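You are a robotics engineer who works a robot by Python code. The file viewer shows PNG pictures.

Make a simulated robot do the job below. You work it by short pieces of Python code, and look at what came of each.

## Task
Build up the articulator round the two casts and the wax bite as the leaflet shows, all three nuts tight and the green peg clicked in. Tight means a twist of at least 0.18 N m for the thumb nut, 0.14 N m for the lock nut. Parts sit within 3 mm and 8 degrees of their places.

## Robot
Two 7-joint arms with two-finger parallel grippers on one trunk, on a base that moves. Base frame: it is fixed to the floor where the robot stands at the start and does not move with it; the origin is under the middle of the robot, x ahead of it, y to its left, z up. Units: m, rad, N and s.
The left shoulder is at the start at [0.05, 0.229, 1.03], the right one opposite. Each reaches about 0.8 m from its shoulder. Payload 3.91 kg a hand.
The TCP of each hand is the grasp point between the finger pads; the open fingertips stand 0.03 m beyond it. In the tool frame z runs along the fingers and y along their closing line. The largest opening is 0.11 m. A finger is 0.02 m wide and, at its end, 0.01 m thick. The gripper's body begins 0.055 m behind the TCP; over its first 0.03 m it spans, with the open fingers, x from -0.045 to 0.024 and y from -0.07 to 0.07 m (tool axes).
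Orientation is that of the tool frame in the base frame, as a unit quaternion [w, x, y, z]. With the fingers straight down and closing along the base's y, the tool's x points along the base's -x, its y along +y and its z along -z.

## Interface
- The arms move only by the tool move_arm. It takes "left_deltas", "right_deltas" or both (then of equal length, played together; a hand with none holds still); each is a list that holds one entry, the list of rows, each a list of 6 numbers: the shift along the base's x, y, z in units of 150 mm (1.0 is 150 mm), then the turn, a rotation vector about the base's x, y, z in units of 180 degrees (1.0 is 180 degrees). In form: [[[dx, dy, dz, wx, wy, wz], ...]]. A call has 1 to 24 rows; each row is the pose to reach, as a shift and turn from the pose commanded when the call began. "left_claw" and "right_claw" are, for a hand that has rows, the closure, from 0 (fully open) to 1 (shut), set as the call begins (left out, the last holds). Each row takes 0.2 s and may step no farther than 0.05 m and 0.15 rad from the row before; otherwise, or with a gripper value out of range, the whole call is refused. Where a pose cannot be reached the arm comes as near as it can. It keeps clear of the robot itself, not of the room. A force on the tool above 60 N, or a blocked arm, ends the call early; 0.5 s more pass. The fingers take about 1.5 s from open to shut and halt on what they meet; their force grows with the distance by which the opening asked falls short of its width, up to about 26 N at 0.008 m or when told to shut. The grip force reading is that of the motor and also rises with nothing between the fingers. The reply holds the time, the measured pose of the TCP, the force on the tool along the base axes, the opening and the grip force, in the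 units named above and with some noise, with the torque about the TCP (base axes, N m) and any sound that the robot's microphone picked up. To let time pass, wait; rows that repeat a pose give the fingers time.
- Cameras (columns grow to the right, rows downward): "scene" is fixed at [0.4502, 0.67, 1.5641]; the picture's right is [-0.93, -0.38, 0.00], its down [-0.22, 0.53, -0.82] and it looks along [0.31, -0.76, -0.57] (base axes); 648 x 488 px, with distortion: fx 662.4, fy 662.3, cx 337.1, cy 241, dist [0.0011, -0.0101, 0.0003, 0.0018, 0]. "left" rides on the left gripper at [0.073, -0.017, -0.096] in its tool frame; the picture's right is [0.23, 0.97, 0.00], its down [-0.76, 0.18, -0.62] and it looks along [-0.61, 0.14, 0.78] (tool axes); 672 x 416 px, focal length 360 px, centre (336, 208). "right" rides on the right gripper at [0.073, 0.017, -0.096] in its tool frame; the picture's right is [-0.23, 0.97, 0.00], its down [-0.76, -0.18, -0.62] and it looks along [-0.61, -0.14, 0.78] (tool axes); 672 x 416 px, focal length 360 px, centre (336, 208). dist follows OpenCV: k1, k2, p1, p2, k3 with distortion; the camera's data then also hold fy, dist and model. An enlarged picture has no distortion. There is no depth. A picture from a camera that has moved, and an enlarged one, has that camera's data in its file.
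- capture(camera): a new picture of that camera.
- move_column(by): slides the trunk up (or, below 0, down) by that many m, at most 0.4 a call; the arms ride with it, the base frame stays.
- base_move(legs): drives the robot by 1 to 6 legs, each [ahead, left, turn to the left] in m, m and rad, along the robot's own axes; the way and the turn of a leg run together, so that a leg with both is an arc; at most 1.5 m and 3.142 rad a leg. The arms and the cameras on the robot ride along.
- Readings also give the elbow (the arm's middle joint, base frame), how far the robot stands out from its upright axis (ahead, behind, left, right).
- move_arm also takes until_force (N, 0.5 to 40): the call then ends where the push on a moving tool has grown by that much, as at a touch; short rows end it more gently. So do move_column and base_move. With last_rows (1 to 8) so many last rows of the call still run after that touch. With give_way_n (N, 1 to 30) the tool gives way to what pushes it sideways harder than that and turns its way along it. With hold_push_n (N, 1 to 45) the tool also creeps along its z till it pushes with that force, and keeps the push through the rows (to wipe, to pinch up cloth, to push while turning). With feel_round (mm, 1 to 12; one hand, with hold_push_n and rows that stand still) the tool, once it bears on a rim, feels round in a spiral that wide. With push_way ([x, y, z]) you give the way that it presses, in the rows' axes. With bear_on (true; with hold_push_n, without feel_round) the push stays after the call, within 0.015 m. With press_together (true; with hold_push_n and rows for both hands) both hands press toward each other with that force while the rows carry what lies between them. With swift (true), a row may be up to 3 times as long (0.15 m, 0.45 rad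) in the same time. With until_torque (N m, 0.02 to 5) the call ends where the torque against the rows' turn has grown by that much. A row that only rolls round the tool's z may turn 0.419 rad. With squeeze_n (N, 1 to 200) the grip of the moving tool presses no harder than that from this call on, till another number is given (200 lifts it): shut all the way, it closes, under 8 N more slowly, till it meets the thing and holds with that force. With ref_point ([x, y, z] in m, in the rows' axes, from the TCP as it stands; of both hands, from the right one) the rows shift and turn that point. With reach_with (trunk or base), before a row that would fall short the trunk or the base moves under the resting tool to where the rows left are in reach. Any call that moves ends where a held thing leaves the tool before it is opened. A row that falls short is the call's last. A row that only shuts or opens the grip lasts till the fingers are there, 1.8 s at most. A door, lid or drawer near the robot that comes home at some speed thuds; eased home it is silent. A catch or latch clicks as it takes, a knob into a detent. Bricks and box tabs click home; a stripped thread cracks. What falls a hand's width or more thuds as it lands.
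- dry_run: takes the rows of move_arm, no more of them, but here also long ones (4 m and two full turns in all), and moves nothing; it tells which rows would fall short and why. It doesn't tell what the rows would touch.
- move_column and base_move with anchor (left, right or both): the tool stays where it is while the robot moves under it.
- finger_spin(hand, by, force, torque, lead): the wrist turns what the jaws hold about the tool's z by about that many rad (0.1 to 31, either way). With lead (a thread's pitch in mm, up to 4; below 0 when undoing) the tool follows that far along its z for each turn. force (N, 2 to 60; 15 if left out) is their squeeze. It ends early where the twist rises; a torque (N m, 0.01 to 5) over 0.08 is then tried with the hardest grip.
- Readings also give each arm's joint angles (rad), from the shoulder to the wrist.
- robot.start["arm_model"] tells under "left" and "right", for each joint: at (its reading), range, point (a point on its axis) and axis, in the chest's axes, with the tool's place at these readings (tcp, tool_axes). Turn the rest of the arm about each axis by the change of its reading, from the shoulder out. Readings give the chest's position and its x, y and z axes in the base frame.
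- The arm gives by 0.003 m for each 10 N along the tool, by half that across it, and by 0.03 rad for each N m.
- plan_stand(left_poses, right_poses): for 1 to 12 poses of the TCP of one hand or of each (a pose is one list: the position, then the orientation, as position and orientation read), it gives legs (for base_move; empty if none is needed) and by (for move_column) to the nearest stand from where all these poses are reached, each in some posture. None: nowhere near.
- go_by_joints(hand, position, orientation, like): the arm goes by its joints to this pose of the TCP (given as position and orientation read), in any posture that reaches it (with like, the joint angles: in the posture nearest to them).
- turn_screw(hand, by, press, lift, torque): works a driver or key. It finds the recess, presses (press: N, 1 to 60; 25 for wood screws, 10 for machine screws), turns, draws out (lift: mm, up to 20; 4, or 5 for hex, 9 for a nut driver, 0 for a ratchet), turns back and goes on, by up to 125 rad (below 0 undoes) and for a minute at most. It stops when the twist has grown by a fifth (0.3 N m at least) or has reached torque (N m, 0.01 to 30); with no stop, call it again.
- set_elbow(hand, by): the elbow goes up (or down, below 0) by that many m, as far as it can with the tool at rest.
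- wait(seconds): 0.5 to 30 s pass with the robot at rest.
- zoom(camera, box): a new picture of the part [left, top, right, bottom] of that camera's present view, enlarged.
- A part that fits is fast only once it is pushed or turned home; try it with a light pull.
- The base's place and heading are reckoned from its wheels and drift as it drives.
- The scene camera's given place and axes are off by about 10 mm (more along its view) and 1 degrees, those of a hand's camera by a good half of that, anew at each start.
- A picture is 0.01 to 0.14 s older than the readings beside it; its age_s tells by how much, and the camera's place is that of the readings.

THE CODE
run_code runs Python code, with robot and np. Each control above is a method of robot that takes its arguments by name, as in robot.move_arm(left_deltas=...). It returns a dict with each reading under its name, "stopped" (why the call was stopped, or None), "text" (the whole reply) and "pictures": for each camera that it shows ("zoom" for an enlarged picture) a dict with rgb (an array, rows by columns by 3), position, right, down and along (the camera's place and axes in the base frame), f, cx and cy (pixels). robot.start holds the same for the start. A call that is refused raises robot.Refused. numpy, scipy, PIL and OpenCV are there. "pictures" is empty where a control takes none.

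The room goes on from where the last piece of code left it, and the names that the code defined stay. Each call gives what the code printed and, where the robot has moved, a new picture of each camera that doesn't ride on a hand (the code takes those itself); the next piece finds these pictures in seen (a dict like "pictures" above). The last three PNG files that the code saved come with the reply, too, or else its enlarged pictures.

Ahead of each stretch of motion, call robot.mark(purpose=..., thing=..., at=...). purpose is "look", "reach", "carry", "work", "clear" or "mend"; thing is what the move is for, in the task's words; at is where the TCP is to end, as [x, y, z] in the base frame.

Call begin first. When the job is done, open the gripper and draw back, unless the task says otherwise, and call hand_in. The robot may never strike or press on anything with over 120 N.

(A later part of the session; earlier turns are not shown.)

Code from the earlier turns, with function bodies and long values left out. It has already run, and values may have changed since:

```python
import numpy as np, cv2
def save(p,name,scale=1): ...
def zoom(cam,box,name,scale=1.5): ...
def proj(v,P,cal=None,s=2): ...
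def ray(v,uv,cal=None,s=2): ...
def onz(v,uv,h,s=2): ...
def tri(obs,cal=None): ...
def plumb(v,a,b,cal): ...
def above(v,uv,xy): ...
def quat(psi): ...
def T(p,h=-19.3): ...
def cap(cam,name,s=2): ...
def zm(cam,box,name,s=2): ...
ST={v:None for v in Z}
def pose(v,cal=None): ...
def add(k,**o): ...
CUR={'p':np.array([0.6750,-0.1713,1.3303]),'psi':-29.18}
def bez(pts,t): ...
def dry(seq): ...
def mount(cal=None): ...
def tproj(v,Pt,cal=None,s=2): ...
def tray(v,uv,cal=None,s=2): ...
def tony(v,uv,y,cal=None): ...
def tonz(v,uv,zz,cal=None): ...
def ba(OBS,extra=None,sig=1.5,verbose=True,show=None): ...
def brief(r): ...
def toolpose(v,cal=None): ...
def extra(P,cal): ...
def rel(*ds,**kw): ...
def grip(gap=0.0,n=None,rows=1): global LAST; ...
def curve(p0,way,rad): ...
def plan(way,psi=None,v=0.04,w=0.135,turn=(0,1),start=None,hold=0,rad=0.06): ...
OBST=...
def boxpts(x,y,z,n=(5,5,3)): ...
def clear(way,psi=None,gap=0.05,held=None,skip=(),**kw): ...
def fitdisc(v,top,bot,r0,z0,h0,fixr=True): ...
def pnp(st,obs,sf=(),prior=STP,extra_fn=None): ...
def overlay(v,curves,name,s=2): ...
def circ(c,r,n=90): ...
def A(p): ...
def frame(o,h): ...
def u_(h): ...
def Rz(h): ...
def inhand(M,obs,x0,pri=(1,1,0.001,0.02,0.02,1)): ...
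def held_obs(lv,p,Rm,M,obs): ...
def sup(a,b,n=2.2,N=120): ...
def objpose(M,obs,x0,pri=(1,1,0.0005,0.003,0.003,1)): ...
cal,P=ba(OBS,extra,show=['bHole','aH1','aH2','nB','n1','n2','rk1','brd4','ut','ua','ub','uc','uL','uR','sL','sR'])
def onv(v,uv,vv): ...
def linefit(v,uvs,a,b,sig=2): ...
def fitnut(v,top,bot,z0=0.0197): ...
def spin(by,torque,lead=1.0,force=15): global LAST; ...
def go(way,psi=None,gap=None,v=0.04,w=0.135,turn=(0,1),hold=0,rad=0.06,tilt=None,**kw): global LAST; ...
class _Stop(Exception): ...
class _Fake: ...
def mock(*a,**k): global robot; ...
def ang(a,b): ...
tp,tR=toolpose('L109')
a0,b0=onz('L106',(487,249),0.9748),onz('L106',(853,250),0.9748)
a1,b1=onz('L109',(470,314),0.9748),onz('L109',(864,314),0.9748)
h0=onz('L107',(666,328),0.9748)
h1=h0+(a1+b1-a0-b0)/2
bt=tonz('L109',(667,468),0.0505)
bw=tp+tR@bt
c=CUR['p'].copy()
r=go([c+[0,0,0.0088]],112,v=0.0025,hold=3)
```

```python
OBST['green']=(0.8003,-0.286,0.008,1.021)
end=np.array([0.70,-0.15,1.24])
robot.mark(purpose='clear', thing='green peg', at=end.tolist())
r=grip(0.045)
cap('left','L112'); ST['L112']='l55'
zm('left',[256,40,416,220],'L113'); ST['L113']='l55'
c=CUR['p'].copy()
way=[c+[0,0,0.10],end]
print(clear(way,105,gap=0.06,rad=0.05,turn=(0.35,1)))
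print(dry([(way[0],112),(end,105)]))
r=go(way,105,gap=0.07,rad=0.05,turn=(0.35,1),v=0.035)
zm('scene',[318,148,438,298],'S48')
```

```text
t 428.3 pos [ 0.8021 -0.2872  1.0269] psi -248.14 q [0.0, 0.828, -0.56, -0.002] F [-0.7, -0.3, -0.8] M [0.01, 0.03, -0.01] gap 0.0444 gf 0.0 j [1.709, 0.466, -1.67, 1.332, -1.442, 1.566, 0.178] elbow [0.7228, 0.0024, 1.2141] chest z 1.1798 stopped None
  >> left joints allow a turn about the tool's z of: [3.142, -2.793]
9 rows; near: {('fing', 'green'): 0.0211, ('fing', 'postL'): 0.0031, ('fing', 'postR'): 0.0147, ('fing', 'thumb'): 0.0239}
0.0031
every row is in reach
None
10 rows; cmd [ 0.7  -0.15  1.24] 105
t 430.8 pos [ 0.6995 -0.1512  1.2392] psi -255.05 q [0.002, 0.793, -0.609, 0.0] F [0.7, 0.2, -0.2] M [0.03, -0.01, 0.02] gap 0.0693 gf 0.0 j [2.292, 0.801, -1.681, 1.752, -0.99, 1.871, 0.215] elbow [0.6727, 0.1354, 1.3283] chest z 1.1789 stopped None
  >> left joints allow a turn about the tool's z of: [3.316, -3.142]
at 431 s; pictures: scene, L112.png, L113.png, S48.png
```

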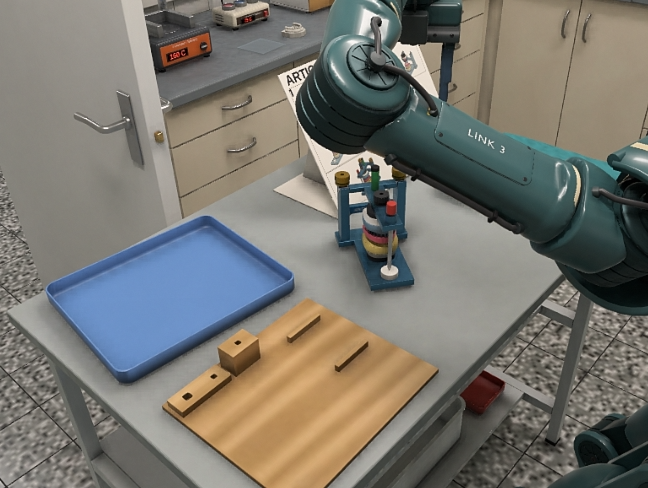

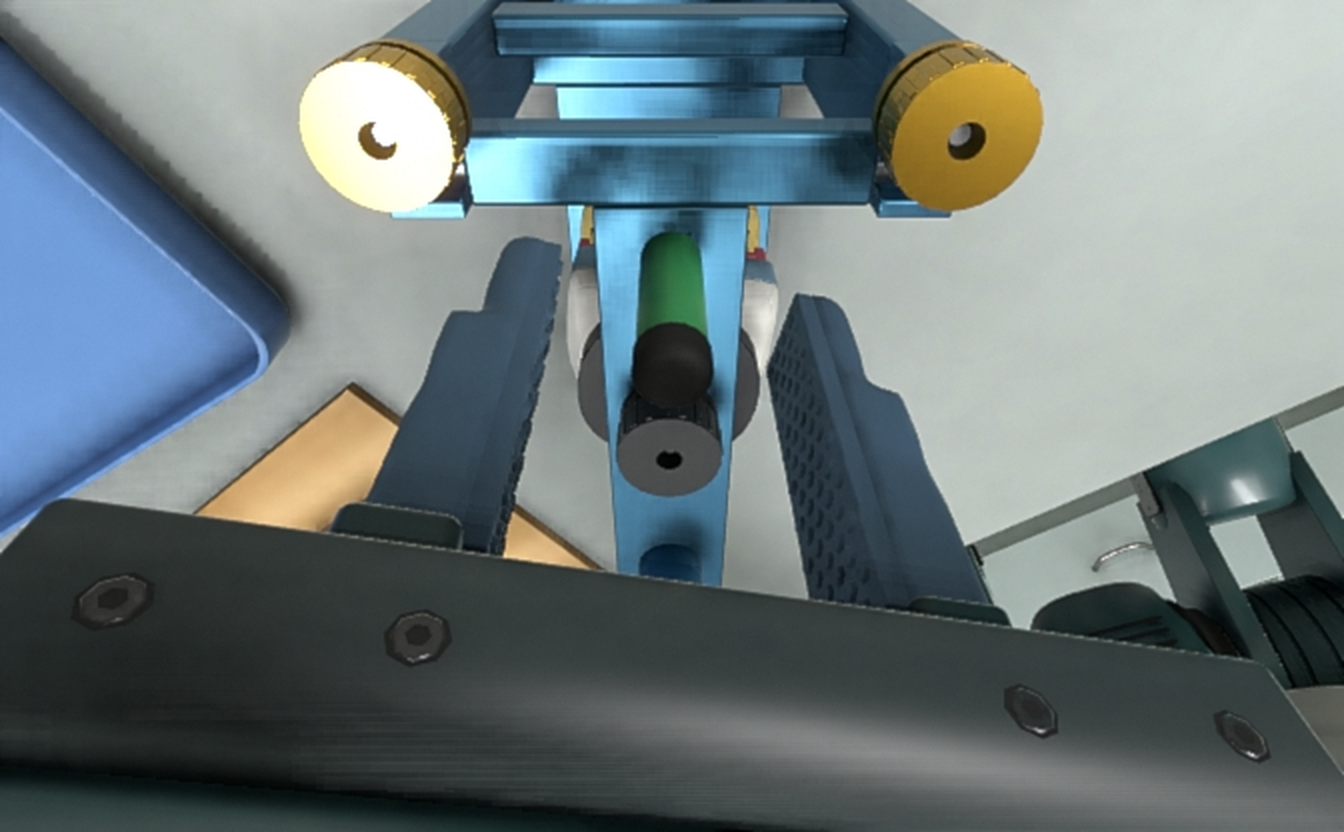

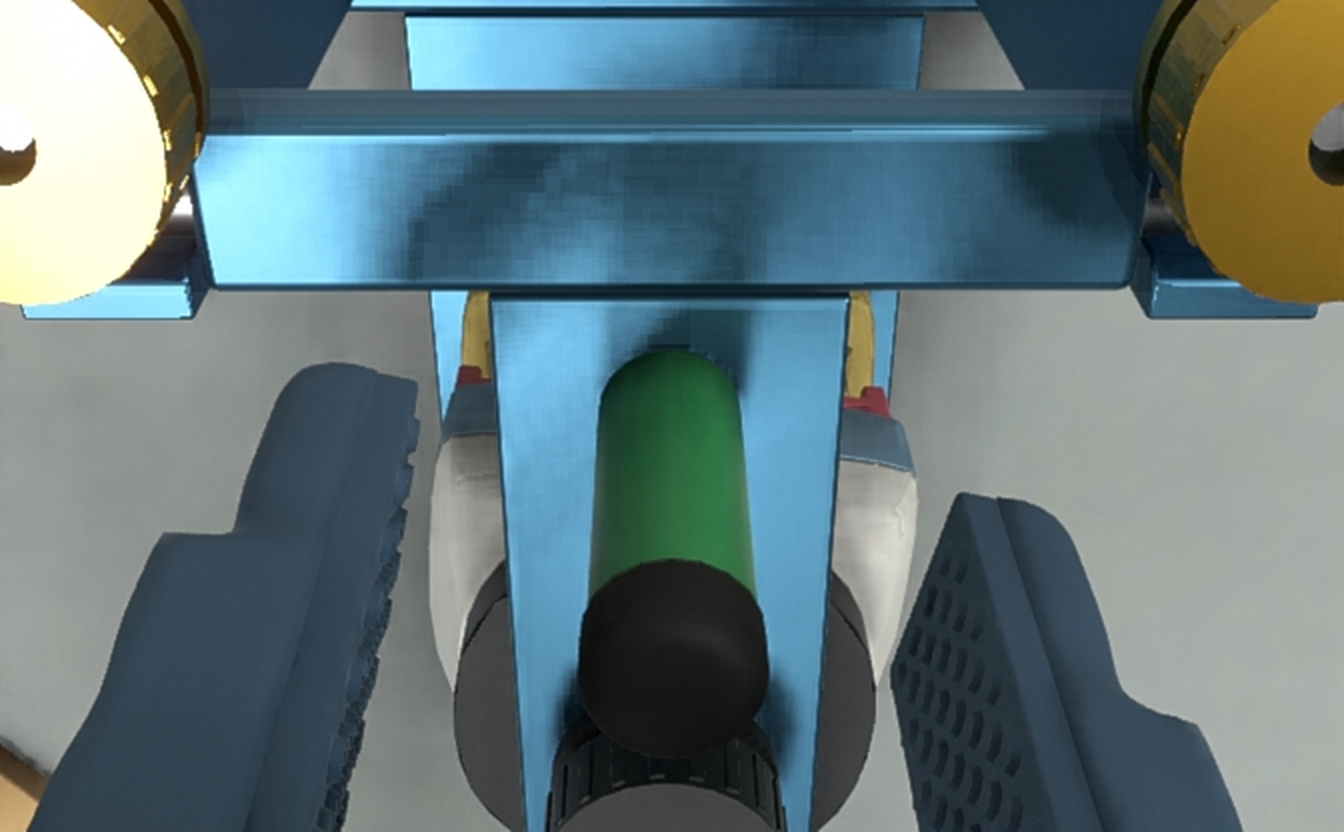

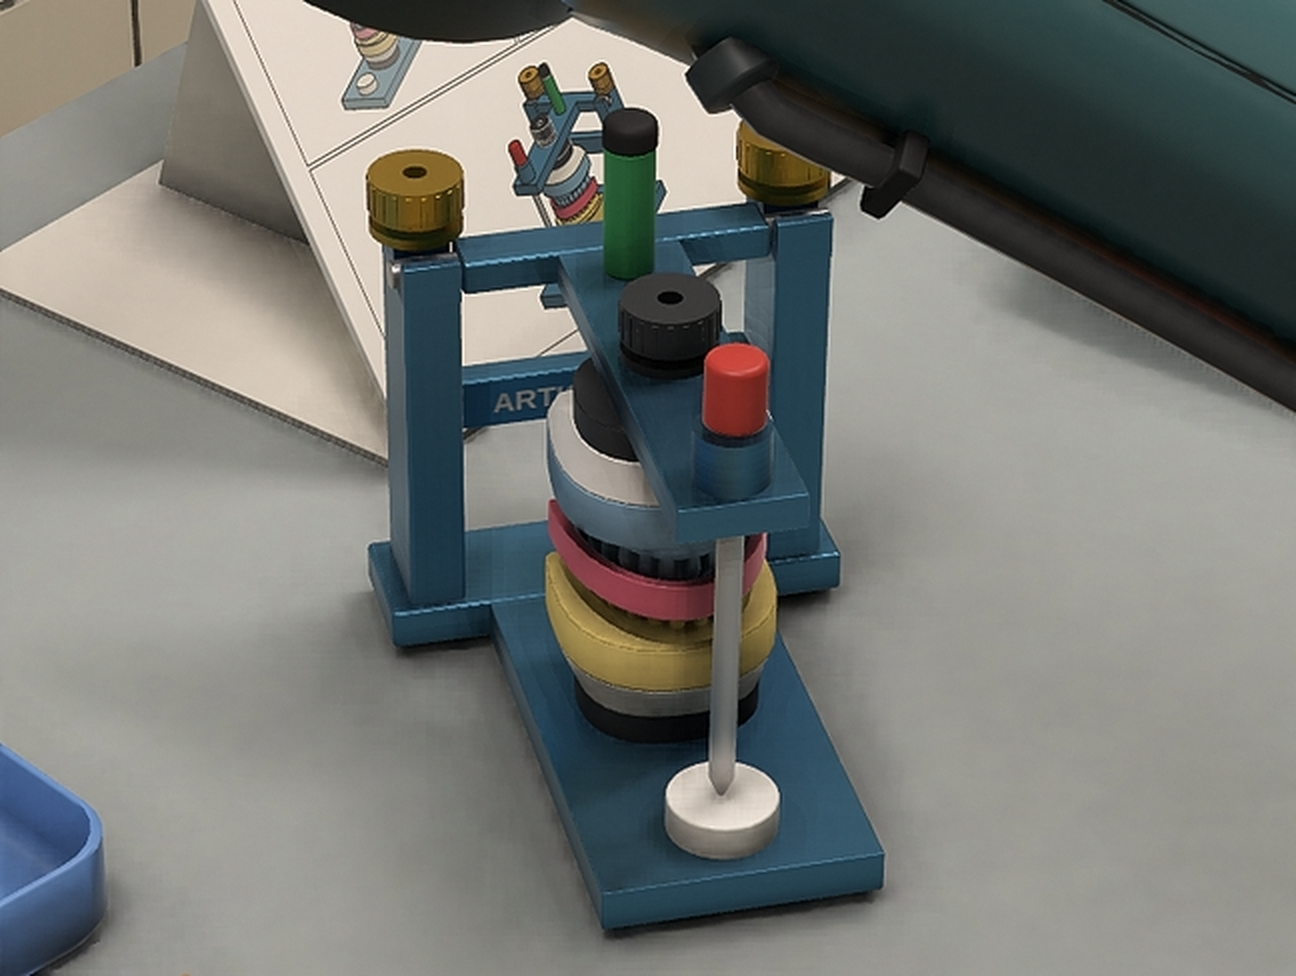

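```python
pnp('l55',[('L112','N2',(378,140)),('L112','N1',(966,141)),('L112','brd2',(352,383))])
for nm,ua,ub,z in (('upper',(450,435),(890,464),0.942),('wax',(468,367),(874,388),0.922),('bar',(213,287),(1128,287),0.976)):
    a,b=onz('L113',ua,z),onz('L113',ub,z); print(nm,A(a),A(b),round(ang(a,b),1))
print('peg top',above('S48',(631,120),(0.8003,-0.286)),'thumb top',above('S48',(670,297),(0.7746,-0.2485)),'lock L',above('S48',(414,172),P['N2'][:2]),'pin tip',onz('S48',(721,796),0.8755),'knob top',above('S48',(736,360),(0.7405,-0.199)))
print('base corners',onz('S48',(604,892),0.8662),P['bFL'],onz('S48',(884,853),0.8662),P['bFR'])
zm('scene',[350,205,420,295],'S49')
zm('scene',[328,158,418,226],'S50')
```

```text
l55 [-0.0009 -0.0006  0.001   0.0033 -0.0001  0.0012] res [ 1.   0.4  0.3 -1.3 -1.9  2.9]
upper [-0.0855 -0.0264  0.0758] [-0.0816  0.0271  0.0758] -4.2
wax [-0.0848 -0.026   0.0558] [-0.0819  0.0271  0.0558] -3.1
bar [-0.1185 -0.0423  0.1098] [-0.1186  0.0423  0.1098] 0.1
peg top [ 0.8001 -0.2861  1.0201] thumb top [ 0.775  -0.2483  0.9923] lock L [ 0.8614 -0.2832  0.994 ] pin tip [ 0.7409 -0.1983  0.8755] knob top [ 0.7401 -0.1991  1.0091]
base corners [ 0.7592 -0.1604  0.8662] [ 0.7591 -0.1598  0.866 ] [ 0.6971 -0.2022  0.8662] [ 0.6971 -0.2024  0.8662]
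at 431 s; pictures: S49.png, S50.png
```

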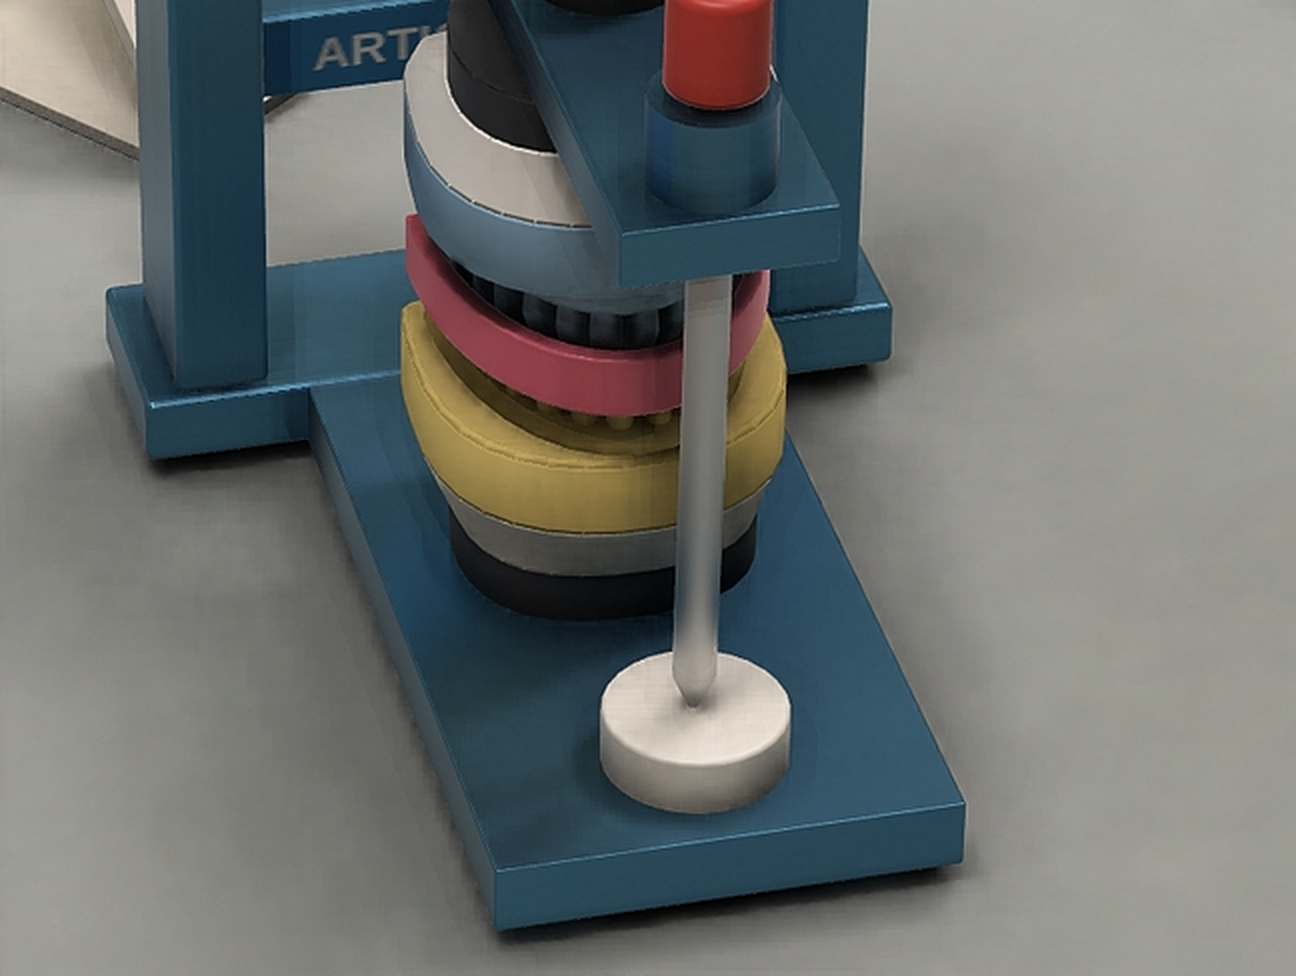

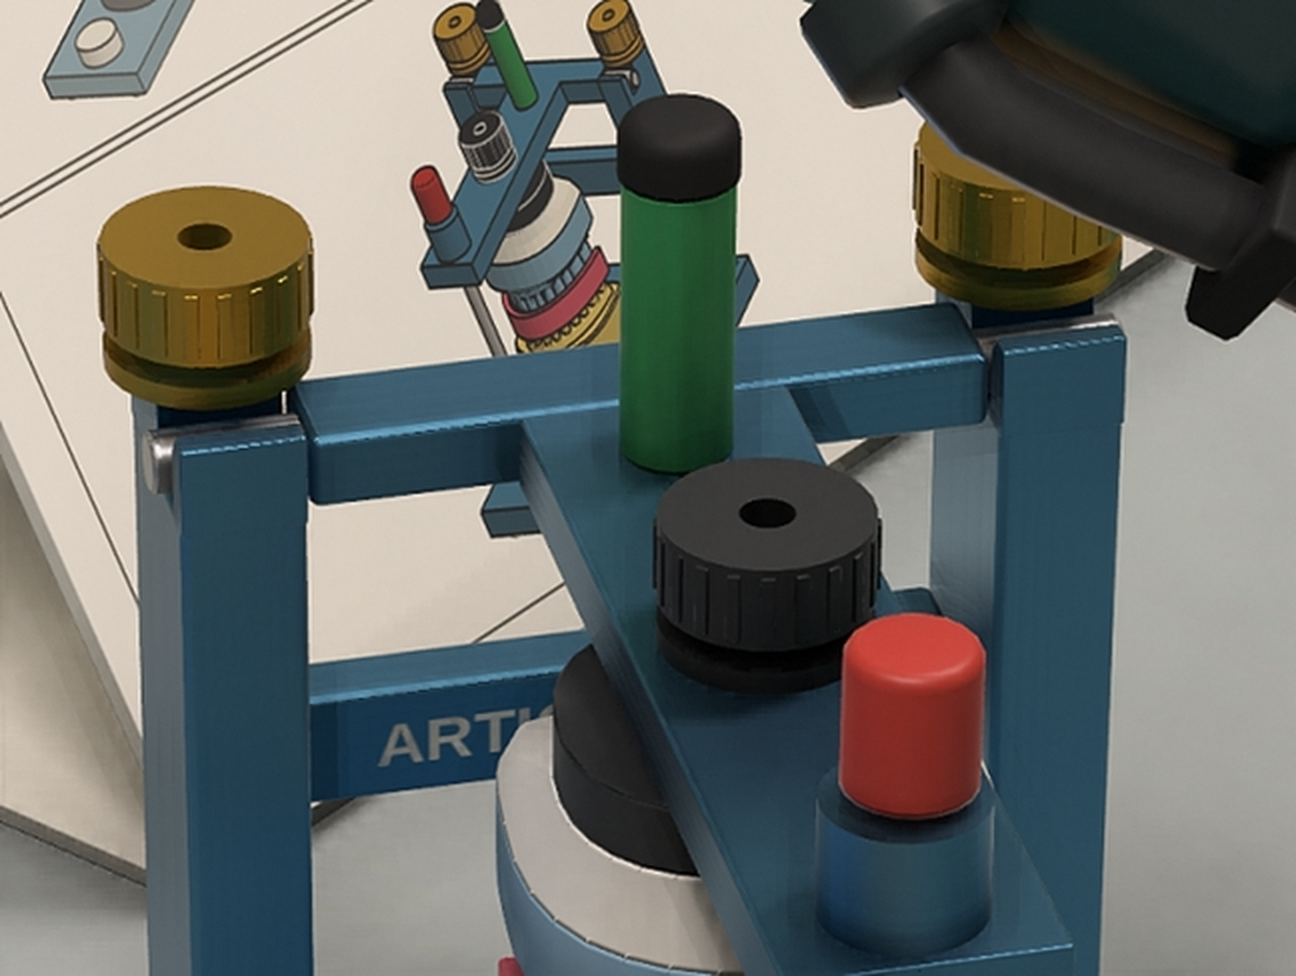

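Request:
hand_in()

```text
Handed in.
```

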